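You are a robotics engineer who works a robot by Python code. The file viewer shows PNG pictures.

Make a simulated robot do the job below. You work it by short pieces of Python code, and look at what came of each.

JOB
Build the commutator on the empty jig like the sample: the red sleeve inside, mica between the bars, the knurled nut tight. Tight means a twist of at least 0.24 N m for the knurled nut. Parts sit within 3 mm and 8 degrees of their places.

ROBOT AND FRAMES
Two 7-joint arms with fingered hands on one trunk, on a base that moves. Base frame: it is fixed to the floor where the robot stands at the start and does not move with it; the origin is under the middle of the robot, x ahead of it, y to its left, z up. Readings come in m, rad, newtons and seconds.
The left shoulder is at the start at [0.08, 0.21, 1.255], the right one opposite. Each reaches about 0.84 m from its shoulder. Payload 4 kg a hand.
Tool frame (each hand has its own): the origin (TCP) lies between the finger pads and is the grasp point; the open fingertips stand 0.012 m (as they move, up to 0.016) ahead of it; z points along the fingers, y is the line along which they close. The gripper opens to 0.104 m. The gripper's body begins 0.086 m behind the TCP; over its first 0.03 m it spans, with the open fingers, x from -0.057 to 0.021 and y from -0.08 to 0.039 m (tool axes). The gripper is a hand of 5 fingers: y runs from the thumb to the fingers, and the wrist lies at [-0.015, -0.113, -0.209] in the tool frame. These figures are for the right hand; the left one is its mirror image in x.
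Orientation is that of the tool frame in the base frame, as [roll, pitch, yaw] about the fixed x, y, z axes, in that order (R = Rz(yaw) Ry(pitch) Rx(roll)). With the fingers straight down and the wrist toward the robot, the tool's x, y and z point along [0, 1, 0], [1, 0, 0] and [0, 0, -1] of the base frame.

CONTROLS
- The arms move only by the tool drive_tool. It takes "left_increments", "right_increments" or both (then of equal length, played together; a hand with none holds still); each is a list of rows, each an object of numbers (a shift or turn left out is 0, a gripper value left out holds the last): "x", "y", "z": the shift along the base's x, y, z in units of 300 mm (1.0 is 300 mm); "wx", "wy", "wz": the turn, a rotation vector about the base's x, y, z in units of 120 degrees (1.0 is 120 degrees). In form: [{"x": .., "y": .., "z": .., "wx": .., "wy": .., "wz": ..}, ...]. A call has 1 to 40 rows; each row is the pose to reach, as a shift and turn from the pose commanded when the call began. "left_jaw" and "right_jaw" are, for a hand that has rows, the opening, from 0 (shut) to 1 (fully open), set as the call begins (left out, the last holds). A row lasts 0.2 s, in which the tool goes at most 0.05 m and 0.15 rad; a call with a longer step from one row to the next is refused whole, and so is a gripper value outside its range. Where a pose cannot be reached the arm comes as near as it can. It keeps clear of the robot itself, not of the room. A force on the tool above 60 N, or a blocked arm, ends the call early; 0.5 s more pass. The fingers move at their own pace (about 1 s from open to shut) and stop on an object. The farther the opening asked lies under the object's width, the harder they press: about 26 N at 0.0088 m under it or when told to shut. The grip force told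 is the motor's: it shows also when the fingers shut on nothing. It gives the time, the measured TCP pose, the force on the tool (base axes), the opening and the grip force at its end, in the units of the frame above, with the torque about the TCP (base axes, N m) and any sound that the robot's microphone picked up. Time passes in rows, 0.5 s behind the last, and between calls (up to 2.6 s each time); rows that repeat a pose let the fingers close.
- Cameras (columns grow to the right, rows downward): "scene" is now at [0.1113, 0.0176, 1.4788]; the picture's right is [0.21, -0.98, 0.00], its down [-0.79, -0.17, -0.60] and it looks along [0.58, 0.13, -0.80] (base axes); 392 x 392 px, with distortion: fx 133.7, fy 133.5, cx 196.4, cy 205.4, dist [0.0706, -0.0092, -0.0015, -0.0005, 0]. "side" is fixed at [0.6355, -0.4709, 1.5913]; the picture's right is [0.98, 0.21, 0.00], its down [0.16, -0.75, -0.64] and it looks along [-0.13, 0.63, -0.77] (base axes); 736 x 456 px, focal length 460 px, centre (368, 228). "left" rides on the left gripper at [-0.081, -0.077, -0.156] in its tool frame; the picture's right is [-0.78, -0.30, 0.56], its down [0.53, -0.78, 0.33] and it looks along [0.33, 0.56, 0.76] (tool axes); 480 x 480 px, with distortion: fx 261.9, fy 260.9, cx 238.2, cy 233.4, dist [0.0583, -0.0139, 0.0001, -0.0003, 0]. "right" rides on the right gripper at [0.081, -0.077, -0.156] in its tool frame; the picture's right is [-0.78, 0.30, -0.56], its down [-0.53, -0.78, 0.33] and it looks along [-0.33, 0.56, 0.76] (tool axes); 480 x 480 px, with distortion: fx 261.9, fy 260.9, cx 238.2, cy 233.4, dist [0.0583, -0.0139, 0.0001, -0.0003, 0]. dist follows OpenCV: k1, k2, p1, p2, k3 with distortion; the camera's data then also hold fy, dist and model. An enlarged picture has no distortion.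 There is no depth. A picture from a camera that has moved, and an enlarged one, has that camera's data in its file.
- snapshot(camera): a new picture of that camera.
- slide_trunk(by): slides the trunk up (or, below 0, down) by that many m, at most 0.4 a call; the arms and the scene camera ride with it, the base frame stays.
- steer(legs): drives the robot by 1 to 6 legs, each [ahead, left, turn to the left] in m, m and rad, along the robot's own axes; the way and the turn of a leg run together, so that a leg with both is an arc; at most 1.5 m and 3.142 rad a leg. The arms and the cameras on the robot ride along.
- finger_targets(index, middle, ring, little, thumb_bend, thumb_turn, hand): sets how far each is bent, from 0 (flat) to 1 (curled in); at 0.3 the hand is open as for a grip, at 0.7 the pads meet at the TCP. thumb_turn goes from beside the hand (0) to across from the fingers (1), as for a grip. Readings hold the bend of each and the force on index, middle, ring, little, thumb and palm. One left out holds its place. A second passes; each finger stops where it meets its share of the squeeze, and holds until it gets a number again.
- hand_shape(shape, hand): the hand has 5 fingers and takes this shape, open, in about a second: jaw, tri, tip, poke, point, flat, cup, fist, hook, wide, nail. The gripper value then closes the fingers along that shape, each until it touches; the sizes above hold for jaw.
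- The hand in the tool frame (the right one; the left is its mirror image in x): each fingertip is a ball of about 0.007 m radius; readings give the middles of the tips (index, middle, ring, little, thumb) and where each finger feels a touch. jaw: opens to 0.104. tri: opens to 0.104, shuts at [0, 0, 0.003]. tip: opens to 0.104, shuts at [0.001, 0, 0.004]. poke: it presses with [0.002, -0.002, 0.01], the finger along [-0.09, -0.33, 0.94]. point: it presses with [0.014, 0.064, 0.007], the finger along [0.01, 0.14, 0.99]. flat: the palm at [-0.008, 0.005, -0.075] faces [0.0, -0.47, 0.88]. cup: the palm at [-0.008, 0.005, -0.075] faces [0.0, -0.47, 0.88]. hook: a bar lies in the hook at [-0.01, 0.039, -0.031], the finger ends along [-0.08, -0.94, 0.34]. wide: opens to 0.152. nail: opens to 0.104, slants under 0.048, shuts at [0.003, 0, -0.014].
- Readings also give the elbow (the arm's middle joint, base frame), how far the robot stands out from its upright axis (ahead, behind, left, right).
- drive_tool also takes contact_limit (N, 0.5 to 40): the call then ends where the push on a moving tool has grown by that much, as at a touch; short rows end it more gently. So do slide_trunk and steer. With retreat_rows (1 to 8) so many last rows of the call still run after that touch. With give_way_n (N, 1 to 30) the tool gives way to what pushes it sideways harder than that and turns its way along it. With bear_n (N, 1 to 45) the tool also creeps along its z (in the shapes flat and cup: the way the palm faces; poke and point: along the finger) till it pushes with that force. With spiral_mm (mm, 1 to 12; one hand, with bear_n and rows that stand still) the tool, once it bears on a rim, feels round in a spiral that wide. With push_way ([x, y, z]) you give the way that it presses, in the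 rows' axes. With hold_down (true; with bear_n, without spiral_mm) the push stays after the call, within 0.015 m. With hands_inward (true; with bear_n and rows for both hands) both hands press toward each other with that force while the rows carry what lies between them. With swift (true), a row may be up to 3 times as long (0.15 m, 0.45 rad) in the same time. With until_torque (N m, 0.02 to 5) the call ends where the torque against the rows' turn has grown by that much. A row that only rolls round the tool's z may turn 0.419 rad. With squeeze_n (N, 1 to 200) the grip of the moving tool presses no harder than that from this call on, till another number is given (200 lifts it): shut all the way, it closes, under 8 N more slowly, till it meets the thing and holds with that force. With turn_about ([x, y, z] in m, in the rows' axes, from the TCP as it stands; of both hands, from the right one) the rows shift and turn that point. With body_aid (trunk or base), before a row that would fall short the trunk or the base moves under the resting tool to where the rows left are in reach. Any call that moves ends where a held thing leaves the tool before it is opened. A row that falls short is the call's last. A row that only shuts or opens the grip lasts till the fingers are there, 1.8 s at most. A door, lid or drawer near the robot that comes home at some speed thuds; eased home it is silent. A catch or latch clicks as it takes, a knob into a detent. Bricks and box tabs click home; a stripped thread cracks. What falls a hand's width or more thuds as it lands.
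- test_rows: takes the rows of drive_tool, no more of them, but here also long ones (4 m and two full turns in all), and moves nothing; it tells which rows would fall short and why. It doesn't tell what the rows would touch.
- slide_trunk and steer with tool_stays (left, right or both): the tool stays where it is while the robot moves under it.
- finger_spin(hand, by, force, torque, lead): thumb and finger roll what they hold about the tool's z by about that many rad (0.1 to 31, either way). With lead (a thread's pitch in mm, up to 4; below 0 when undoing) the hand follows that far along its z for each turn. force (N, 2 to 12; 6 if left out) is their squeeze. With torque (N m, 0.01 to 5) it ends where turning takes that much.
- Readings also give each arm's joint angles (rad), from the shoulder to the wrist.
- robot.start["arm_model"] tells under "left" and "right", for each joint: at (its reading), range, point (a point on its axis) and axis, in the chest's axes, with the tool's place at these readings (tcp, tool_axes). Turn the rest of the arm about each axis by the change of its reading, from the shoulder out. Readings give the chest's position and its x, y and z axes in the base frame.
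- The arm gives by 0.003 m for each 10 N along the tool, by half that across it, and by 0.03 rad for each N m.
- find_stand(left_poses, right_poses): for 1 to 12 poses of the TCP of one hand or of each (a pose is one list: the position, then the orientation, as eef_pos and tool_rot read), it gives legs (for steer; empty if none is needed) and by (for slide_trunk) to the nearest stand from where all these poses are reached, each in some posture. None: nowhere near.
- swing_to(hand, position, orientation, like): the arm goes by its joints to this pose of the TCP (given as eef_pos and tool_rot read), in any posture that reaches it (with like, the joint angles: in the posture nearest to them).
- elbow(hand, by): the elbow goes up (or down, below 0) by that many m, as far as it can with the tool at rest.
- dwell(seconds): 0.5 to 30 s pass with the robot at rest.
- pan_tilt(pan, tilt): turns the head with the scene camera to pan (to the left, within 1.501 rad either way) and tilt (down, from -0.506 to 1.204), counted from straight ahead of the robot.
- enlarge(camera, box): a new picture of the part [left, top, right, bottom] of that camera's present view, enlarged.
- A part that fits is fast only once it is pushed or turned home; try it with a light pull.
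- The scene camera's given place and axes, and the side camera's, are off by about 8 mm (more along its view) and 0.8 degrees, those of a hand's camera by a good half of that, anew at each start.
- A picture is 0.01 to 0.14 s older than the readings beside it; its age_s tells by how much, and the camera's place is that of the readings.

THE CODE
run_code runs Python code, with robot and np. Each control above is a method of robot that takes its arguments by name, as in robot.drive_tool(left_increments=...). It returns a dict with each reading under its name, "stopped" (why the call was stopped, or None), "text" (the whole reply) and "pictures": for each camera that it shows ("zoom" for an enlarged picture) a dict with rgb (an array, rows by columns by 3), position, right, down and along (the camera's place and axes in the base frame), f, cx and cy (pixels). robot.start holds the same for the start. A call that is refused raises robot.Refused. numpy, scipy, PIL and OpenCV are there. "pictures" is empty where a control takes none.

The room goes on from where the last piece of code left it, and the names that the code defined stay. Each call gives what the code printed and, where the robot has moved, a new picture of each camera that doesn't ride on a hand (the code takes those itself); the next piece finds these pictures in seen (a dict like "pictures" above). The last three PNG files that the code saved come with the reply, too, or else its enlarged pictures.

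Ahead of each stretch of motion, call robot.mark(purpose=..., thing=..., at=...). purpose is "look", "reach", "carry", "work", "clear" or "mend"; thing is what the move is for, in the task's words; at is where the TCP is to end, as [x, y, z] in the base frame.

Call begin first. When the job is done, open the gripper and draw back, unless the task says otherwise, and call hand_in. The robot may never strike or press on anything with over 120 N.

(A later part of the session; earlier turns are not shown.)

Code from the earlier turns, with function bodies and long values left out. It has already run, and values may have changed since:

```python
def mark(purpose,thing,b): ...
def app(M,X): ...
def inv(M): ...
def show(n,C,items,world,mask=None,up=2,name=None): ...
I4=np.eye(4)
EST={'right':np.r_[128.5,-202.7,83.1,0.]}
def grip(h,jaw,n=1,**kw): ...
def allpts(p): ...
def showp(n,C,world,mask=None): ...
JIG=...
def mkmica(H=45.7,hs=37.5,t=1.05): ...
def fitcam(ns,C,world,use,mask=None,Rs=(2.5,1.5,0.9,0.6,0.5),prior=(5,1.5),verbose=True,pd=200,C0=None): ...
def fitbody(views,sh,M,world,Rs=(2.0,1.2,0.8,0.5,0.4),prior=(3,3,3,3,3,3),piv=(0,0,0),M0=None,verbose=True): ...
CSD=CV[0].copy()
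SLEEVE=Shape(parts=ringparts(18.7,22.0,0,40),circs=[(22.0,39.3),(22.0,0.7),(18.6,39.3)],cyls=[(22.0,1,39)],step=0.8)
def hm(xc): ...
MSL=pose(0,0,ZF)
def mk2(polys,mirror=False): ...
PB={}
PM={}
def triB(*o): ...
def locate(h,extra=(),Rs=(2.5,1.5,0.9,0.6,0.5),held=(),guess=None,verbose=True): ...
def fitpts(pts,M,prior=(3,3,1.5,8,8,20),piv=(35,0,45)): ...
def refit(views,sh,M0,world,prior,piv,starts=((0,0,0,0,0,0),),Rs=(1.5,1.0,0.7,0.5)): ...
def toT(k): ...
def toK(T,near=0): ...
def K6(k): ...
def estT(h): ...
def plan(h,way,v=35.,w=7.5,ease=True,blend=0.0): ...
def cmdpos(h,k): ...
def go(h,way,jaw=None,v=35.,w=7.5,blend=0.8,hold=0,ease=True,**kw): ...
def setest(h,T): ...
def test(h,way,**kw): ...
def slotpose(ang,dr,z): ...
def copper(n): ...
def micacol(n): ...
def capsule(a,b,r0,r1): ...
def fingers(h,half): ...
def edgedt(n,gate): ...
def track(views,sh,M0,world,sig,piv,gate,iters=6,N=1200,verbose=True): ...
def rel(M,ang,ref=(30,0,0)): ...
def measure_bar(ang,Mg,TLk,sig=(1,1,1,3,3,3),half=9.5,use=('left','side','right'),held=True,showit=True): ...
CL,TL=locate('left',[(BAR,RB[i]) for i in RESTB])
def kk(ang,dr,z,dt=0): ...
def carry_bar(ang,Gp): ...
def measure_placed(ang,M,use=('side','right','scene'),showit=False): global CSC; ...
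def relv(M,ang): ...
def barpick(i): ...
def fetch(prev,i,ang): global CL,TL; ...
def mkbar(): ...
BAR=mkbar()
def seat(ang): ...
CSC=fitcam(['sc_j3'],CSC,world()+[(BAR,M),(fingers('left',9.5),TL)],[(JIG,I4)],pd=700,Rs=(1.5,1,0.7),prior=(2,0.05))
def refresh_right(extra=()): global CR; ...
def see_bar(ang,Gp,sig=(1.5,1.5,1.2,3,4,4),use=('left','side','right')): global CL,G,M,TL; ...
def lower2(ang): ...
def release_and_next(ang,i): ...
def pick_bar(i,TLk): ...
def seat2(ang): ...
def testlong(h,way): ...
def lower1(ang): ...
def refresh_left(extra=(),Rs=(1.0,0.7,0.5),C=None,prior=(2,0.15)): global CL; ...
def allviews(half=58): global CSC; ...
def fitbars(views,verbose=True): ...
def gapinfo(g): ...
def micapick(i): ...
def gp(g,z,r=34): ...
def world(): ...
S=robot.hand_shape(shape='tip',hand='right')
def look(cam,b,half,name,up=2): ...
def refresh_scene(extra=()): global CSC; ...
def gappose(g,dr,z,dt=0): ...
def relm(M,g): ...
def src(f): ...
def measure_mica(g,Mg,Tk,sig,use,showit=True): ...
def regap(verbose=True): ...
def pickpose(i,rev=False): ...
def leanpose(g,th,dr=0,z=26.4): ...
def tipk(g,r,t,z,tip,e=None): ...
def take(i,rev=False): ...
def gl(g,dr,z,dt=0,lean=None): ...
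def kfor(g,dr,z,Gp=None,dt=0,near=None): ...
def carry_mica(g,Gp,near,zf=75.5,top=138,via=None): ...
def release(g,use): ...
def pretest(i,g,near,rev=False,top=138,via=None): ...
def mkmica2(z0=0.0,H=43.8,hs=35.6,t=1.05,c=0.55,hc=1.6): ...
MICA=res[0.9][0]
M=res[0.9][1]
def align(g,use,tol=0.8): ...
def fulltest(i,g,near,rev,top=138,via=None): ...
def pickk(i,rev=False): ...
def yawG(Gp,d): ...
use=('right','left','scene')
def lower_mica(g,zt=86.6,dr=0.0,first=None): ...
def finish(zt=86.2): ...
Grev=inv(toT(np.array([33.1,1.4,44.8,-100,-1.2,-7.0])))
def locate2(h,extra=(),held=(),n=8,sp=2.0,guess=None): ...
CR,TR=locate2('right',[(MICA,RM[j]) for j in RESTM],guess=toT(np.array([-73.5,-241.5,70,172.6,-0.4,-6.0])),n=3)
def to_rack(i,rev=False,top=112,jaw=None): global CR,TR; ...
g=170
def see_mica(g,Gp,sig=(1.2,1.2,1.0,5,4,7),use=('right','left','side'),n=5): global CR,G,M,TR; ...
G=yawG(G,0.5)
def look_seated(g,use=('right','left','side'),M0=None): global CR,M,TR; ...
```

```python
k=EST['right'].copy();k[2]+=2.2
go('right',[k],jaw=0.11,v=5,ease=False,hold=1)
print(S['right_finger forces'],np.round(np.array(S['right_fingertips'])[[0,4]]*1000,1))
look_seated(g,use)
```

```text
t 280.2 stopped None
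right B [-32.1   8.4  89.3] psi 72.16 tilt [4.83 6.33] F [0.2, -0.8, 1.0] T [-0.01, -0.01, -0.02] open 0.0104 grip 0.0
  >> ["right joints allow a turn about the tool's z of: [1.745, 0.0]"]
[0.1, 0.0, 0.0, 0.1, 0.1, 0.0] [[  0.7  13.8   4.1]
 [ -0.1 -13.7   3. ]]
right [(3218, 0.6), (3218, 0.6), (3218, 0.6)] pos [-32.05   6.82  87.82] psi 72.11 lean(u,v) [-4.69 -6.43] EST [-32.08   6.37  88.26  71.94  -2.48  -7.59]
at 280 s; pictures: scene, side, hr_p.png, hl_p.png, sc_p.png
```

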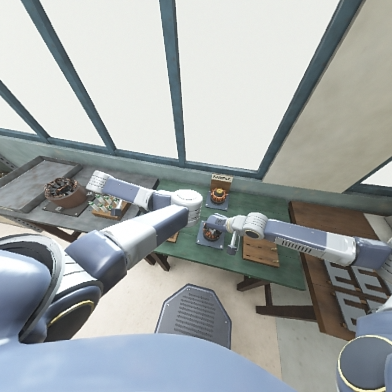

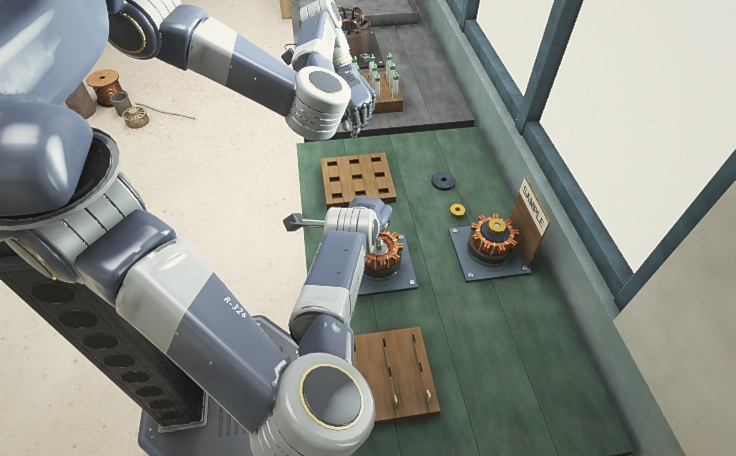

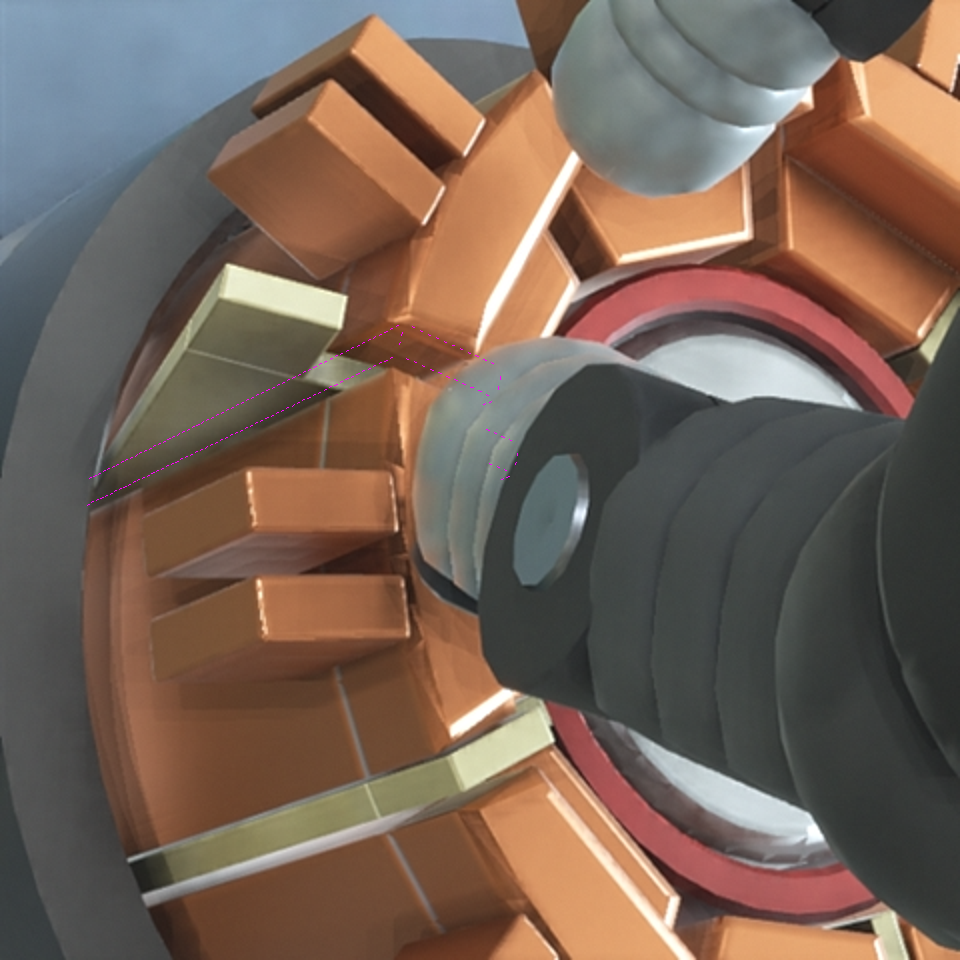

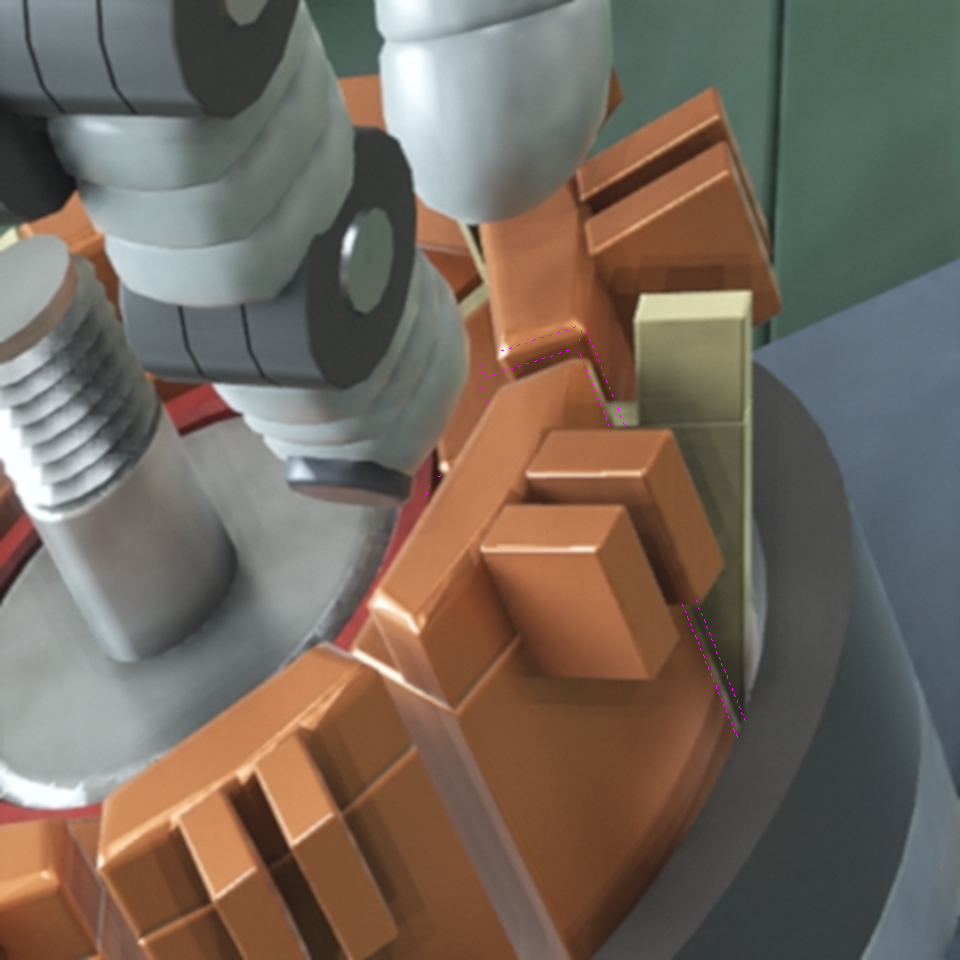

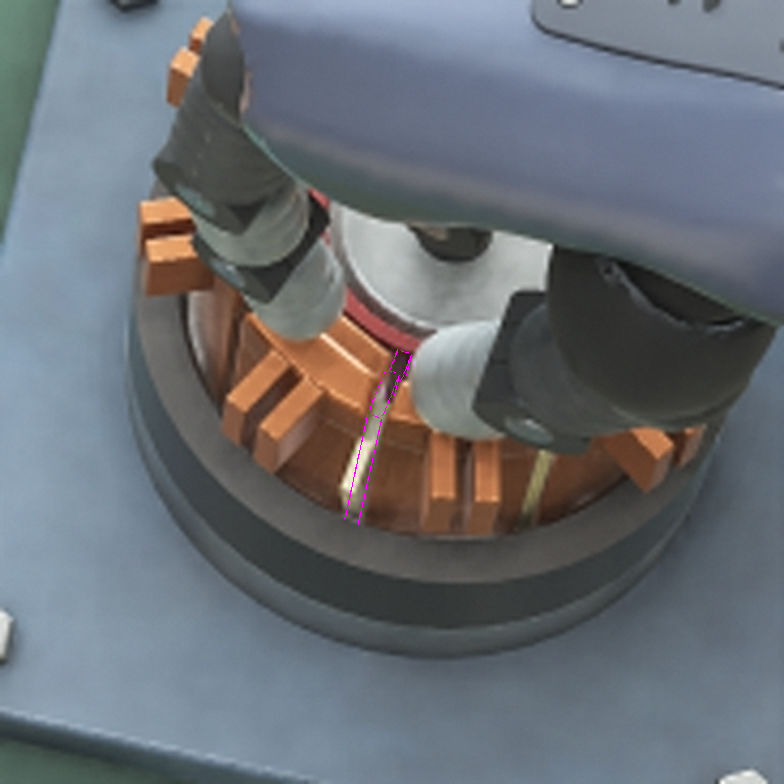

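```python
def fit_lean(g,th=20,use=('right','left','scene')):
    c=app(gappose(g,0,0),[42,0,56]);views=[]
    for cam,n_,C_,hf in [('right','hr_p',CR,30),('left','hl_p',CL,36),('side','sd_p',CSD,38),('scene','sc_p',CSC,40)]:
        if cam in use and look(cam,c,hf,n_) is not None: views.append((n_,C_,None))
    Wl=[(JIG,I4),(SLEEVE,MSL)]+[(BAR,m) for m in PB.values()]+[(MICA,m) for a,m in PM.items() if a!=g]
    M=track(views,MICA,leanpose(g,th,-2,25.7),Wl+[(fingers('right',13),TR)],(2.5,0.4,1.5,1,4,1),(34,0,40),micacol)
    print(relm(M,g).round(2));print(app(inv(gappose(g,0,0))@M,[[37.7,0,43.8],[30.2,0,43.8],[22.7,0,35.6],[22.7,0,0.9],[37.7,0,0.9]]).round(1))
    for n_,C_,m_ in views[:2]: show(n_,C_,[(MICA,M,(255,0,255))],[(MICA,M)],None)
    return M
MLEAN=fit_lean(g,21)
e=EST['right'].copy();ti=[0.4,21.8,4.0];th=[0,-22.8,3.2]
k1=e.copy();k1[2]=92
k2=tipk(g,63,0.5,88,ti);k3=tipk(g,62,0.5,69.5,ti);k4=tipk(g,45.8,0.8,71.5,ti)
for k in (k1,k2,k3,k4):
    p=app(toT(k),[ti,th]);print(k.round(1),app(inv(gappose(g,0,0)),p).round(1).tolist(),np.hypot(p[:,0],p[:,1]).round(1))
print(test('right',[k1,k2,k3,k4],v=10))
```

```text
track [-2.27  0.18  0.78 -0.33 -2.75  0.3 ] cost 118.0 of 478
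 body n [167, 153, 112] med 0.49 change [-2.27  0.18  0.68 -0.27 -3.03  0.26]
[-1.44 -0.02 29.    0.28 17.67  0.26]
[[49.4  0.2 68.3]
 [42.3  0.2 70.6]
 [32.6  0.1 65.1]
 [21.9 -0.1 32.1]
 [36.2  0.  27.5]]
[-32.    6.8  92.   71.9  -2.5  -7.6] [[30.1, -23.1, 90.9], [35.5, 20.9, 85.8]] [37.8 41.3]
[-68.7 -10.4  89.1  71.9  -2.5  -7.6] [[63.0, 0.5, 88.0], [68.3, 44.5, 82.9]] [63.  81.7]
[-67.7 -10.6  70.6  71.9  -2.5  -7.6] [[62.0, 0.5, 69.5], [67.3, 44.5, 64.4]] [62.  80.8]
[-51.8 -13.8  72.6  71.9  -2.5  -7.6] [[45.8, 0.8, 71.5], [51.1, 44.8, 66.4]] [45.8 68.1]
(10, 'every row is in reach')
at 280 s; pictures: scene, side, sc_p.png, hr_p.png, hl_p.png
```

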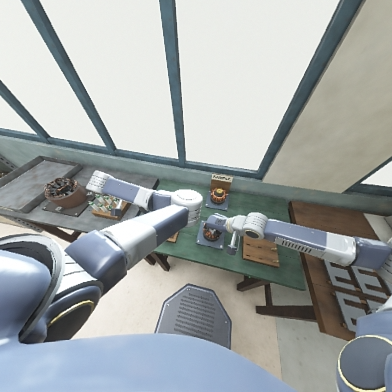

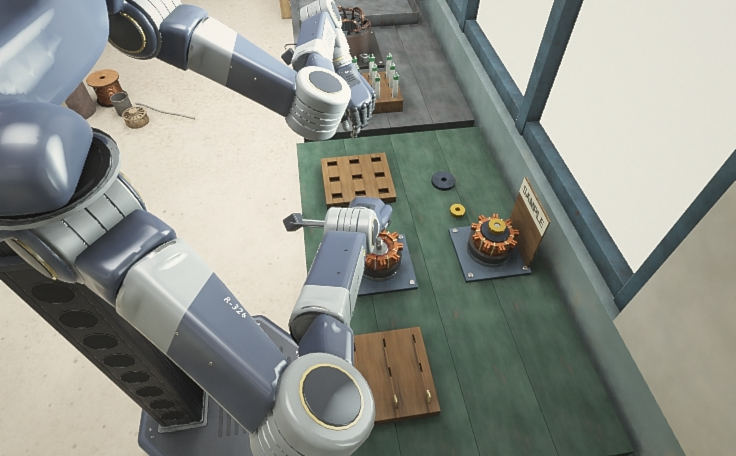

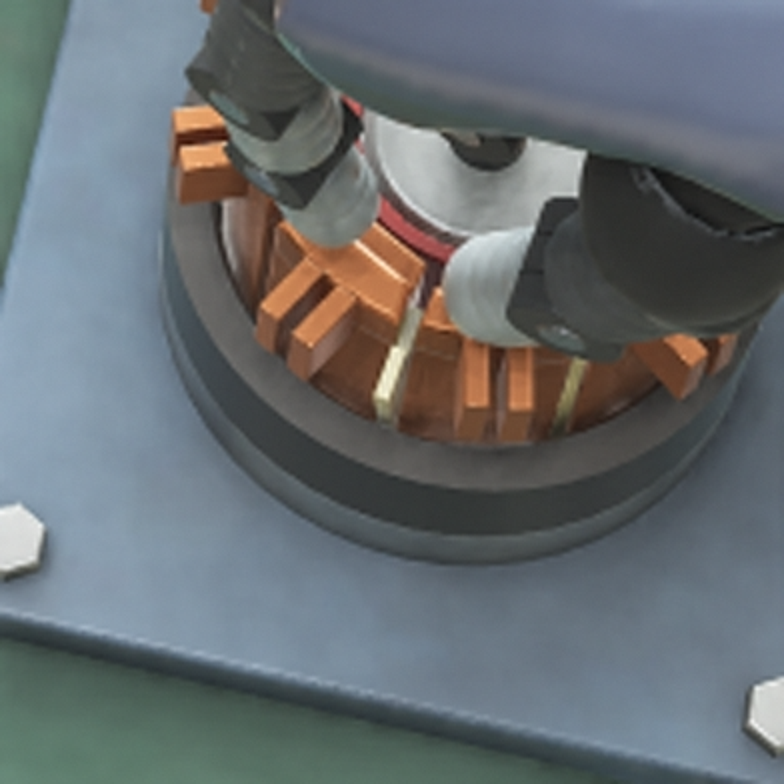

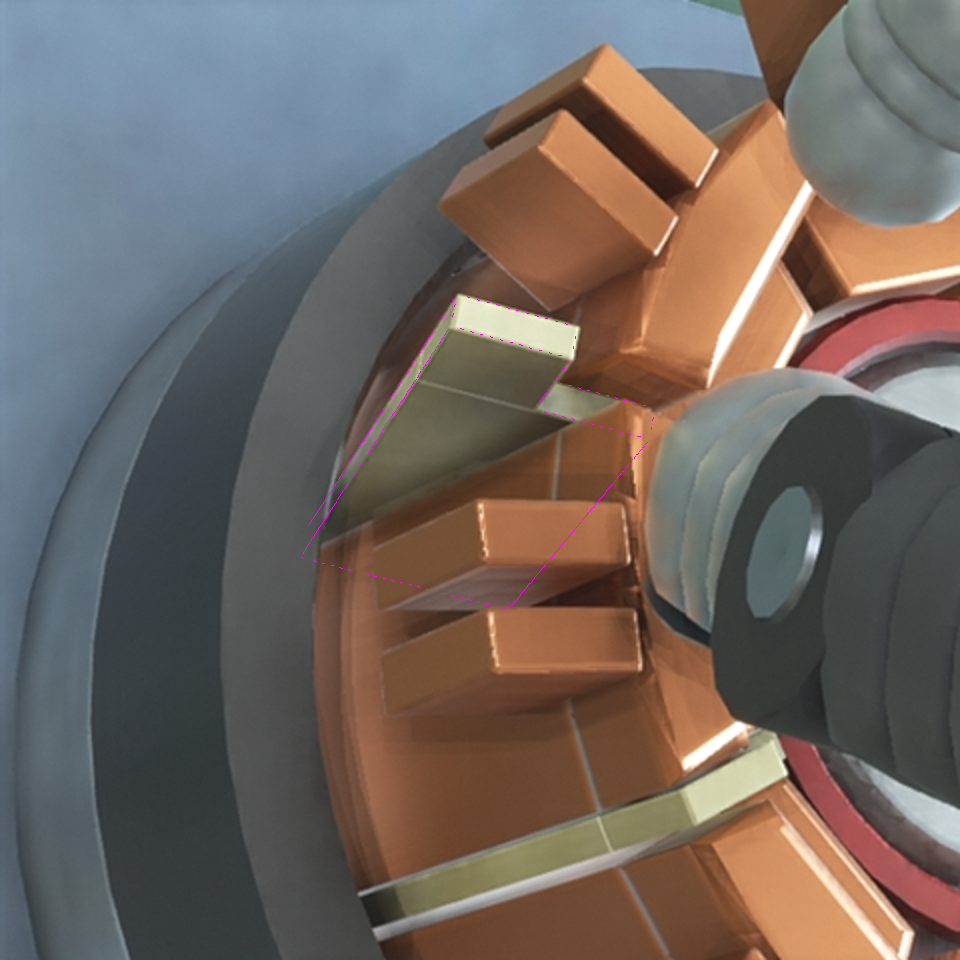

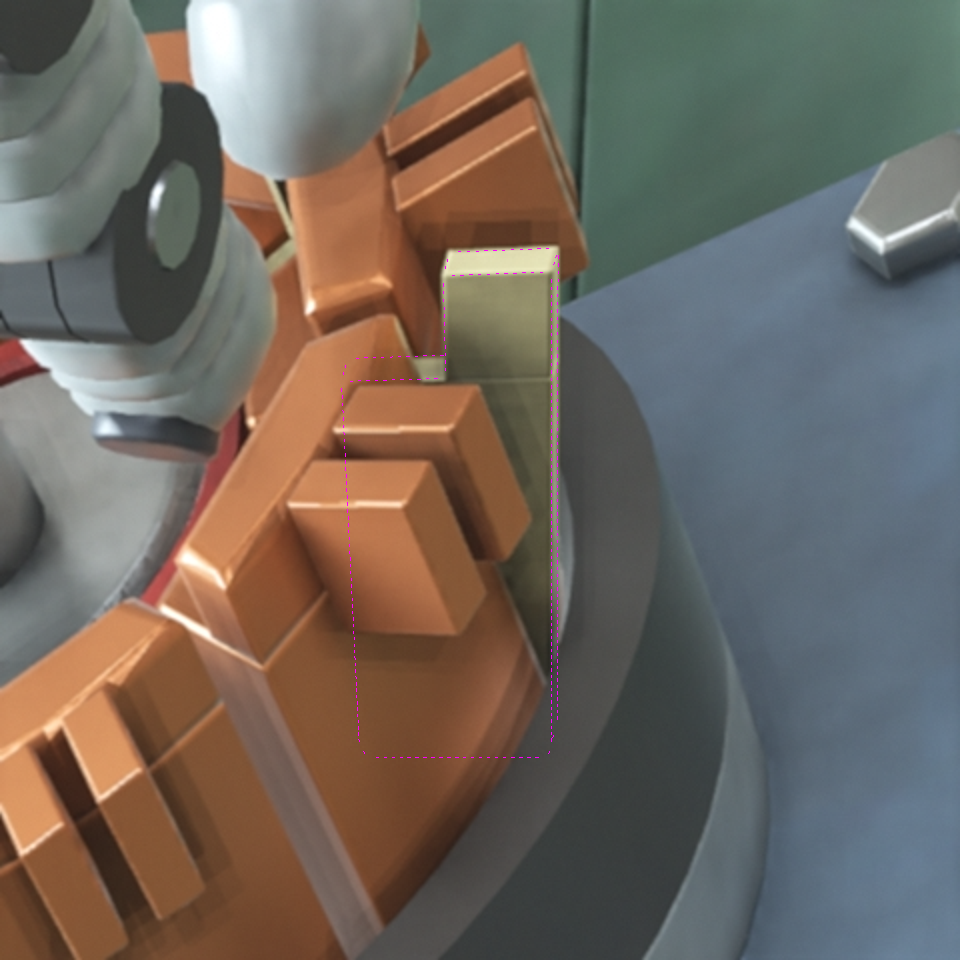

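```python
def push_upright(g,side,use):
    global CR,TR
    e=EST['right'].copy();ti=[0.4,21.8,4.0]
    k1=e.copy();k1[2]=92
    k2=tipk(g,61.5,0.5*side,88,ti);k3=tipk(g,60.5,0.5*side,71,ti);k4=tipk(g,46,0.8*side,71.5,ti)
    mark('mend','mica',k4[:3])
    go('right',[k1,k2,k3],jaw=0.3,v=9,w=3,blend=0.5,hold=1)
    CR,TR=locate2('right',[(BAR,m) for m in PB.values()],held=[(MICA,MLEAN)],n=4,sp=1.2);setest('right',TR)
    ti=np.array(S['right_fingertips'])[0]*1000
    p=app(inv(gappose(g,0,0))@TR,ti);print('index in gap frame',p.round(1))
    if np.linalg.norm(p-[60.5,0.5*side,71])>3.5: raise SystemExit
    ka=tipk(g,56.5,0.8*side,71,ti);kb=tipk(g,46.2,0.8*side,71.5,ti)
    go('right',[ka,kb],v=3,w=2,blend=0.5,contact_limit=2.5)
    print(S['right_finger forces']);look_seated(g,use)
    print('index in gap frame',app(inv(gappose(g,0,0))@TR,ti).round(1))
push_upright(g,+1,use)
```

```text
t 282.3 stopped None
right B [-65.7  -8.5  74.3] psi 72.16 tilt [4.86 6.44] F [0.8, 0.2, -0.1] T [-0.05, 0.0, 0.0] open 0.0289 grip 0.0
  >> ["right joints allow a turn about the tool's z of: [2.094, -0.175]"]
right [(1120, 0.49), (1120, 0.49), (1122, 0.5), (1118, 0.5)] pos [-66.47 -10.36  72.21] psi 72.11 lean(u,v) [-4.63 -6.41] EST [-66.21 -10.84  72.1   71.94  -2.47  -7.59]
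index in gap frame [59.9 -0.7 71.3]
t 284.2 stopped None
right B [-53.  -13.5  74.7] psi 72.26 tilt [4.72 6.43] F [-1.1, 0.2, 0.0] T [0.02, -0.01, 0.04] open 0.0289 grip 0.0
  >> ["right joints allow a turn about the tool's z of: [2.094, 0.0]"]
[0.1, 0.0, 0.1, 0.0, 0.1, 0.0]
right [(1372, 0.44), (1371, 0.44), (1371, 0.44)] pos [-52.82 -14.83  73.47] psi 72.11 lean(u,v) [-4.67 -6.42] EST [-53.23 -14.34  72.46  71.94  -2.43  -7.55]
index in gap frame [45.7  1.2 72.5]
at 284 s; pictures: scene, side, hr_p.png, hl_p.png, sc_p.png
```

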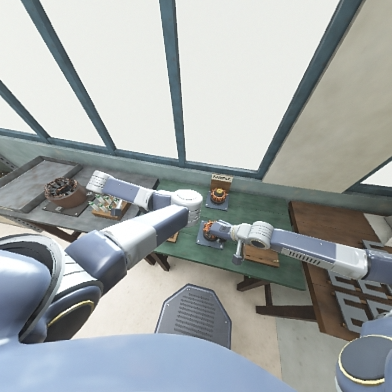

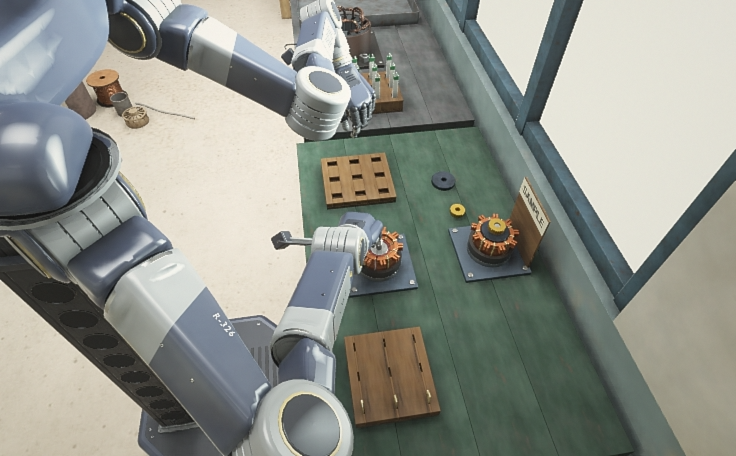

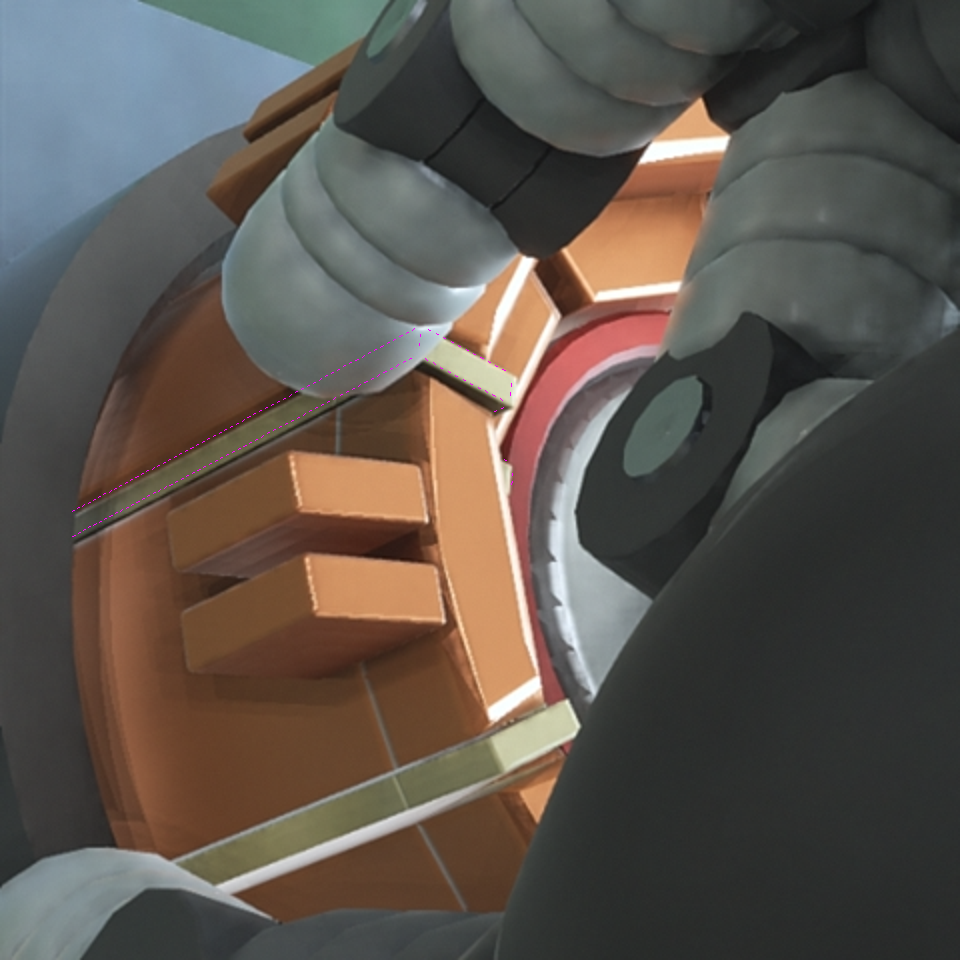

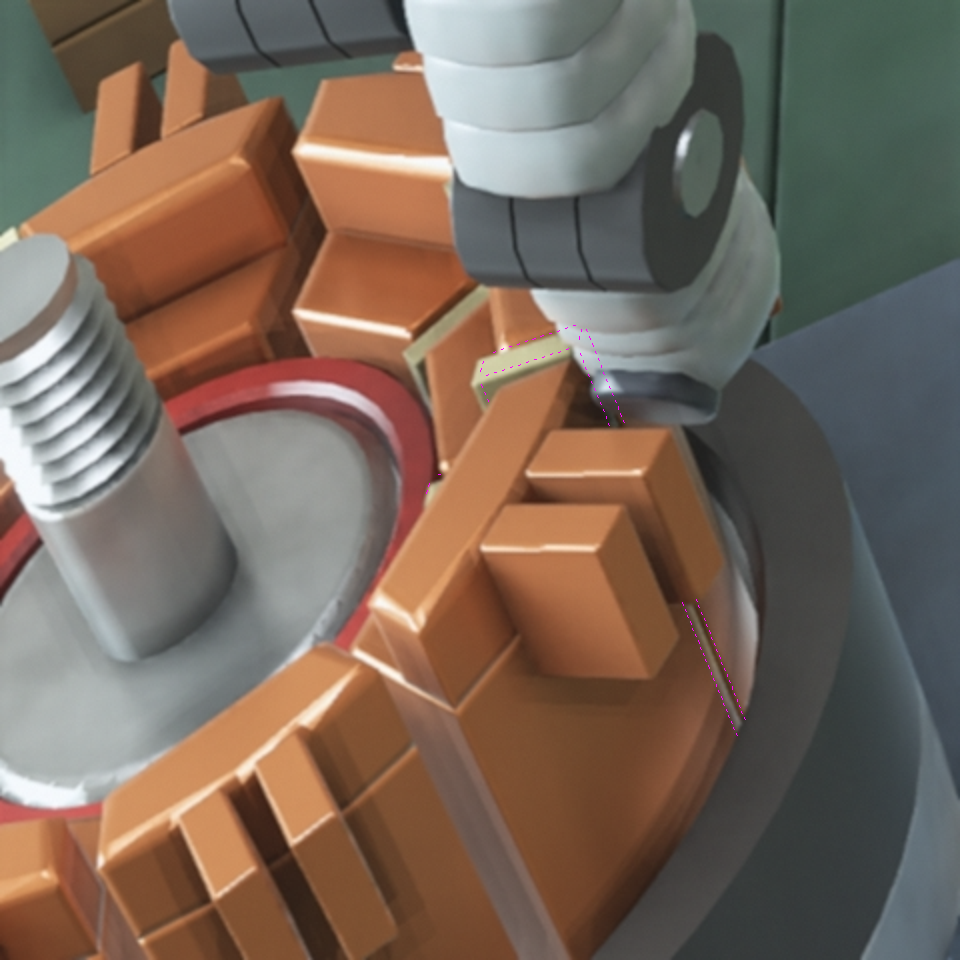

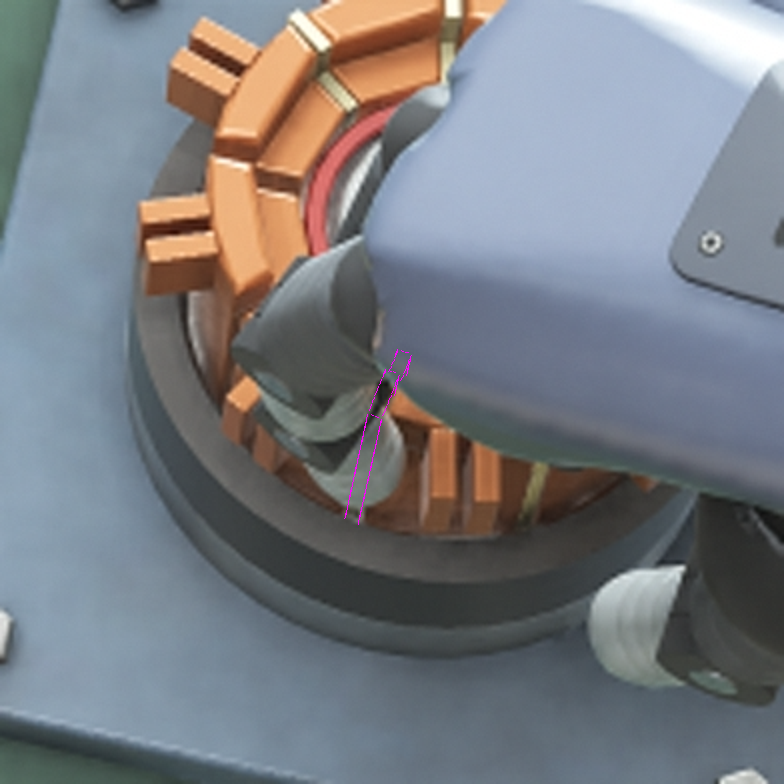

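```python
PM[170]=gappose(170,-0.4,26.4)
def release(g,use):
    t=np.array(S['right_fingertips'])*1000;mid=(t[0,1]+t[4,1])/2;j=max(0.06,(2.3+abs(mid))/52);print('mid',mid.round(1),'jaw',round(j,3))
    mark('clear','mica',EST['right'][:3])
    grip('right',j,n=2)
    look_seated(g,use=use)
def pickk(i,rev=False):
    p=micapick(i)
    if not rev: return np.array([p[0]-0.8,p[1]-0.1,50.4,-7,0,-7.0])
    return np.array([p[0]+1.2,p[1]+0.6,50.4,172.5,0,-6.5])
if fulltest(6,130,31,True,top=134,via=(-80,-120)):
    to_rack(6,True,top=116)
```

```text
6 130 24 every row is in reach
t 288.4 stopped None
right B [ -75.2 -295.9   69.3] psi 172.84 tilt [-6.76  1.02] F [-0.1, 0.1, 0.0] T [0.01, 0.03, -0.02] open 0.0289 grip 0.0
  >> ["right joints allow a turn about the tool's z of: [2.269, -0.698]"]
right [(913, 0.46), (913, 0.47), (913, 0.47), (912, 0.47)] pos [ -72.43 -296.39   69.11] psi 173.11 lean(u,v) [ 7.04 -1.  ] EST [ -74.8 -297.    70.   172.5    0.    -6.5]
at 288 s; pictures: scene, side, hr_p.png
```

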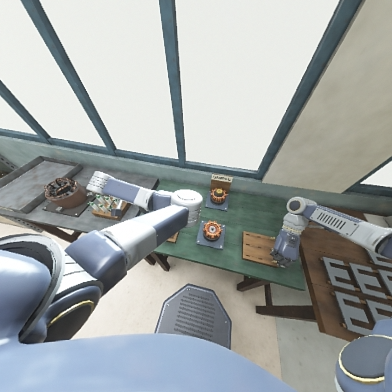

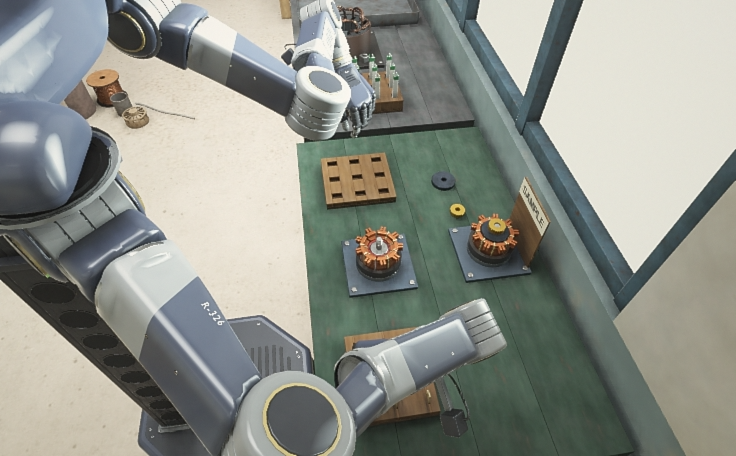

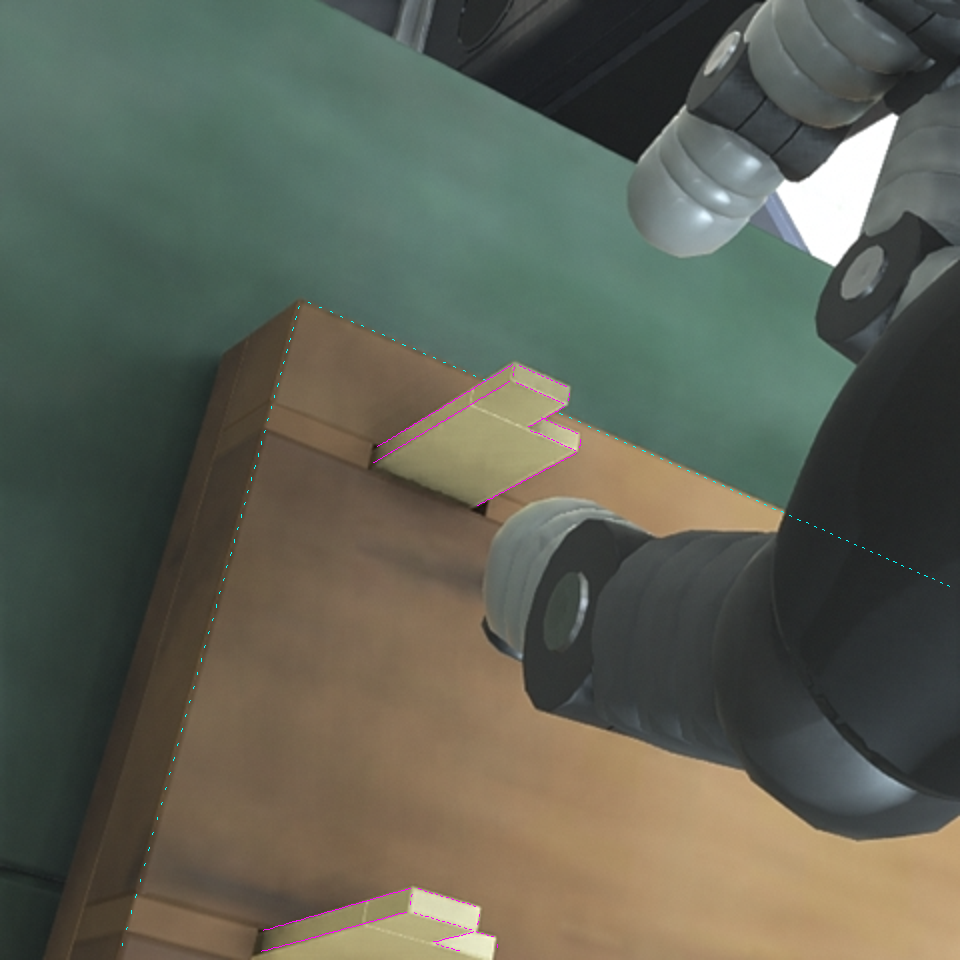

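```python
g=130
Grev=inv(toT(np.array([32.8,0.5,44.6,-98.8,-0.4,-7.6])));Gn=Grev
if pretest(6,g,31,True,top=132,via=(-70,-130)):
    take(6,True);carry_mica(g,Gn,31,top=132,via=(-70,-130))
    use=('right','left','side')
    see_mica(g,Gn,sig=(1.3,1.3,1,3,3,4),use=use,n=8)
```

```text
23 every row is in reach
t 289.8 stopped None
right B [ -77.  -296.    51.8] psi 172.25 tilt [-6.15  0.84] F [-0.1, -0.9, 0.0] T [0.02, 0.02, 0.0] open 0.0165 grip 0.0
  >> ["right joints allow a turn about the tool's z of: [2.269, -0.698]"]
t 291.3 stopped None
right B [ -77.1 -296.    52. ] psi 172.25 tilt [-6.15  0.84] F [0.6, -0.5, 0.2] T [0.0, 0.0, 0.02] open 0.0 grip 4.6
  >> ["right joints allow a turn about the tool's z of: [2.269, -0.698]"]
  fingers [5.2, 0.0, 0.1, 0.0, 5.2, 0.0] tips [[2.2, 5.2, 3.6], [-9.3, -4.4, -52.7], [-0.3, -6.7, 2.6]]
t 296.8 stopped None
right B [-30.2  32.8 121.6] psi 31.43 tilt [7.89 1.57] F [0.4, -0.1, -0.5] T [-0.03, 0.03, 0.04] open 0.0 grip 5.6
  >> ["right joints allow a turn about the tool's z of: [0.698, -3.316]"]
right [(3932, 0.57), (2327, 1.06), (2454, 1.15), (2522, 1.25)] pos [-29.91  32.05 119.53] psi 31.51 lean(u,v) [-7.96 -1.63] EST [-27.37  31.52 119.94  31.71  -2.88  -7.98]
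 left cam moved [-0.03  0.03 -0.03]
 track [ 0.21 -0.5   0.05 -1.93  0.08 -2.25] cost 118.0 of 575
 body n [168, 185, 172] med 0.54 change [ 0.25 -0.53 -0.23 -1.88  0.22 -2.46]
MICA dr,dt,z,yaw,lean r,t [ 9.23  0.19 74.87 -2.84  2.6   1.57]
 G [ 32.49   0.81  44.86 263.67  -0.43  -5.71] fingers [5.3, 0.0, 0.1, 0.0, 5.4, 0.1]
at 297 s; pictures: scene, side, hr_p.png, hl_p.png, sd_p.png
```

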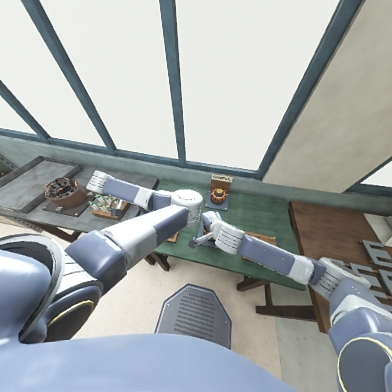

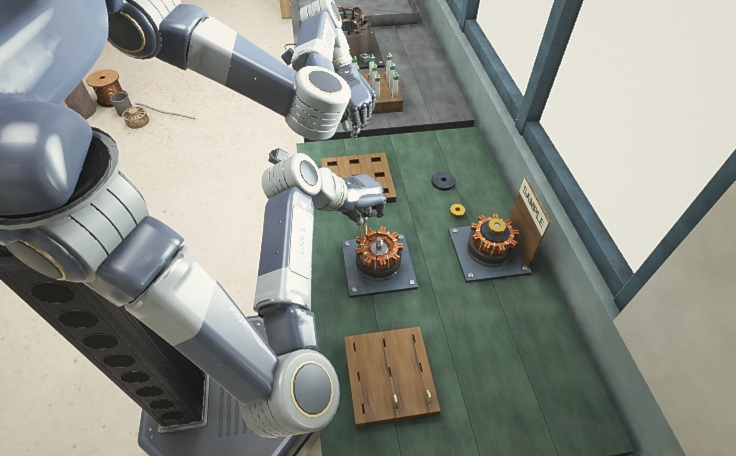

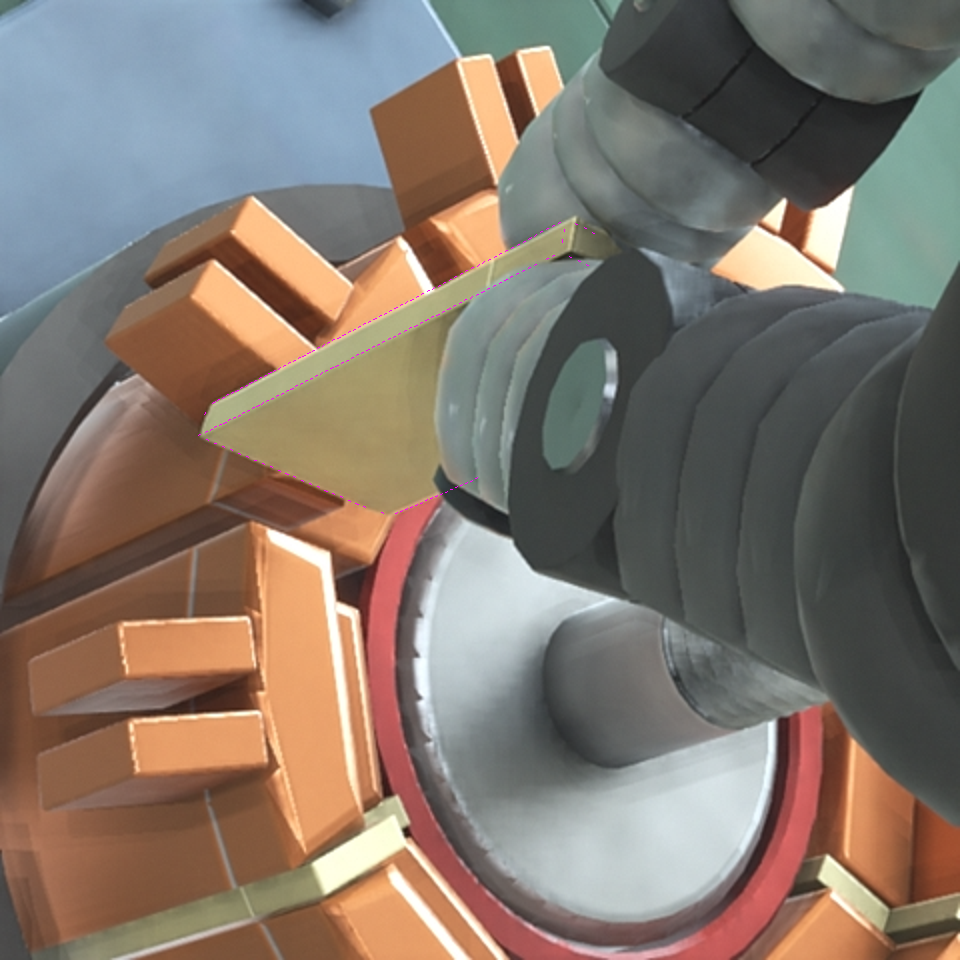

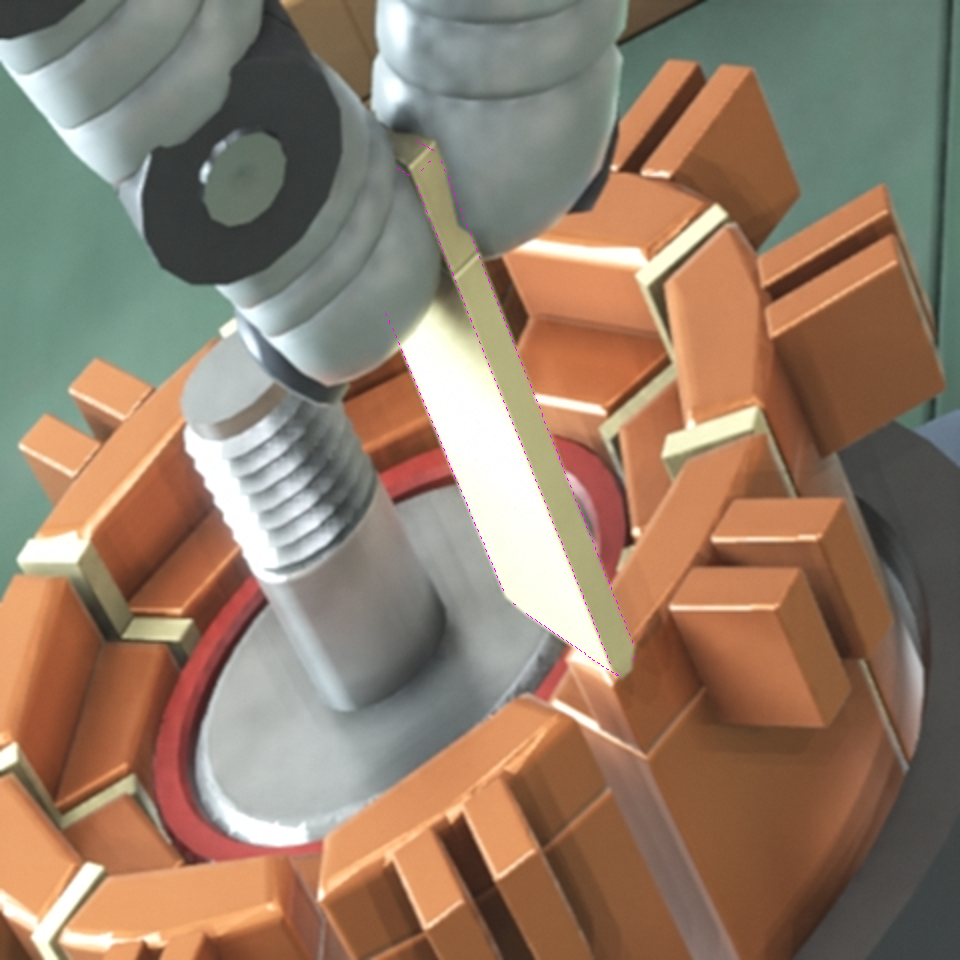

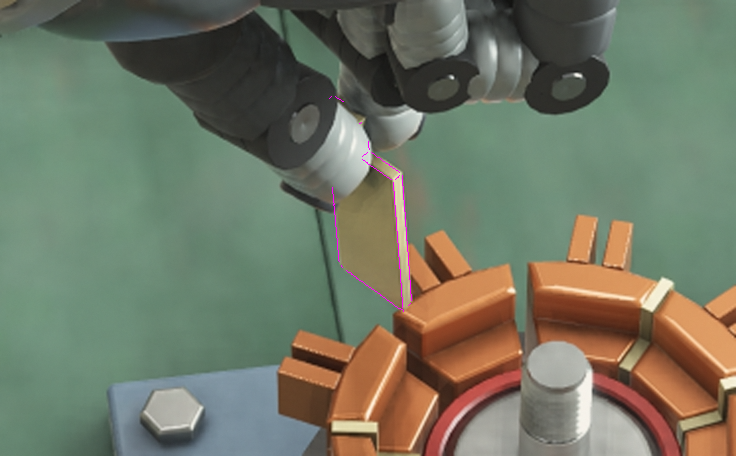

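```python
if align(g,use,1.0):
    print(lower_mica(g,86.6));see_mica(g,G,sig=(0.6,0.6,0.6,1.0,1.0,1.5),use=use)
```

```text
t 297.6 stopped None
right B [-27.4  30.9 117.6] psi 34.22 tilt [6.54 1.1 ] F [1.2, 0.3, 0.9] T [-0.03, -0.03, 0.02] open 0.0 grip 5.1
  >> ["right joints allow a turn about the tool's z of: [0.698, -3.316]"]
right [(4057, 0.62), (4057, 0.62), (4057, 0.62), (4056, 0.62)] pos [-28.23  30.88 116.53] psi 34.15 lean(u,v) [-6.49 -1.06] EST [-27.41  31.1  116.01  34.14  -2.92  -5.98]
 left cam moved [ 0.23  0.16 -0.09]
 track [ 0.06  0.04  0.22 -0.1  -0.09 -0.06] cost 121.0 of 584
 body n [166, 188, 166] med 0.48 change [ 0.06  0.07  0.03 -0.1   0.04 -0.1 ]
MICA dr,dt,z,yaw,lean r,t [ 7.52  0.78 71.85 -0.23  2.38  0.11]
 G [ 32.43   0.73  44.83 263.77  -0.4   -5.6 ] fingers [5.4, 0.0, 0.1, 0.0, 5.4, 0.0]
t 300.1 stopped None
right B [-21.8  26.4  88.5] psi 34.31 tilt [6.59 0.52] F [0.8, 1.0, 0.1] T [-0.02, -0.03, -0.02] open 0.0 grip 5.0
  >> ["right joints allow a turn about the tool's z of: [0.873, -0.873]"]
41.922457819684894
right [(3083, 0.58), (3081, 0.58), (3081, 0.59), (3081, 0.59)] pos [-22.64  25.16  86.31] psi 34.30 lean(u,v) [-6.55 -0.64] EST [-22.77  25.77  86.6   34.24  -2.89  -5.87]
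 left cam moved [-0.1  -0.1  -0.01]
 track [-0.06 -0.02  0.74 -0.21  0.07 -0.55] cost 61.0 of 388
 body n [138, 139, 82] med 0.55 change [-0.09 -0.01  0.82 -0.17 -0.01 -0.49]
MICA dr,dt,z,yaw,lean r,t [-0.79  0.28 42.47 -0.59  2.74  0.06]
 G [ 32.51   0.72  44.01 264.26  -0.43  -5.44] fingers [5.4, 0.1, 0.0, 0.0, 5.5, 0.1]
at 300 s; pictures: scene, side, hr_p.png, hl_p.png, sd_p.png
```

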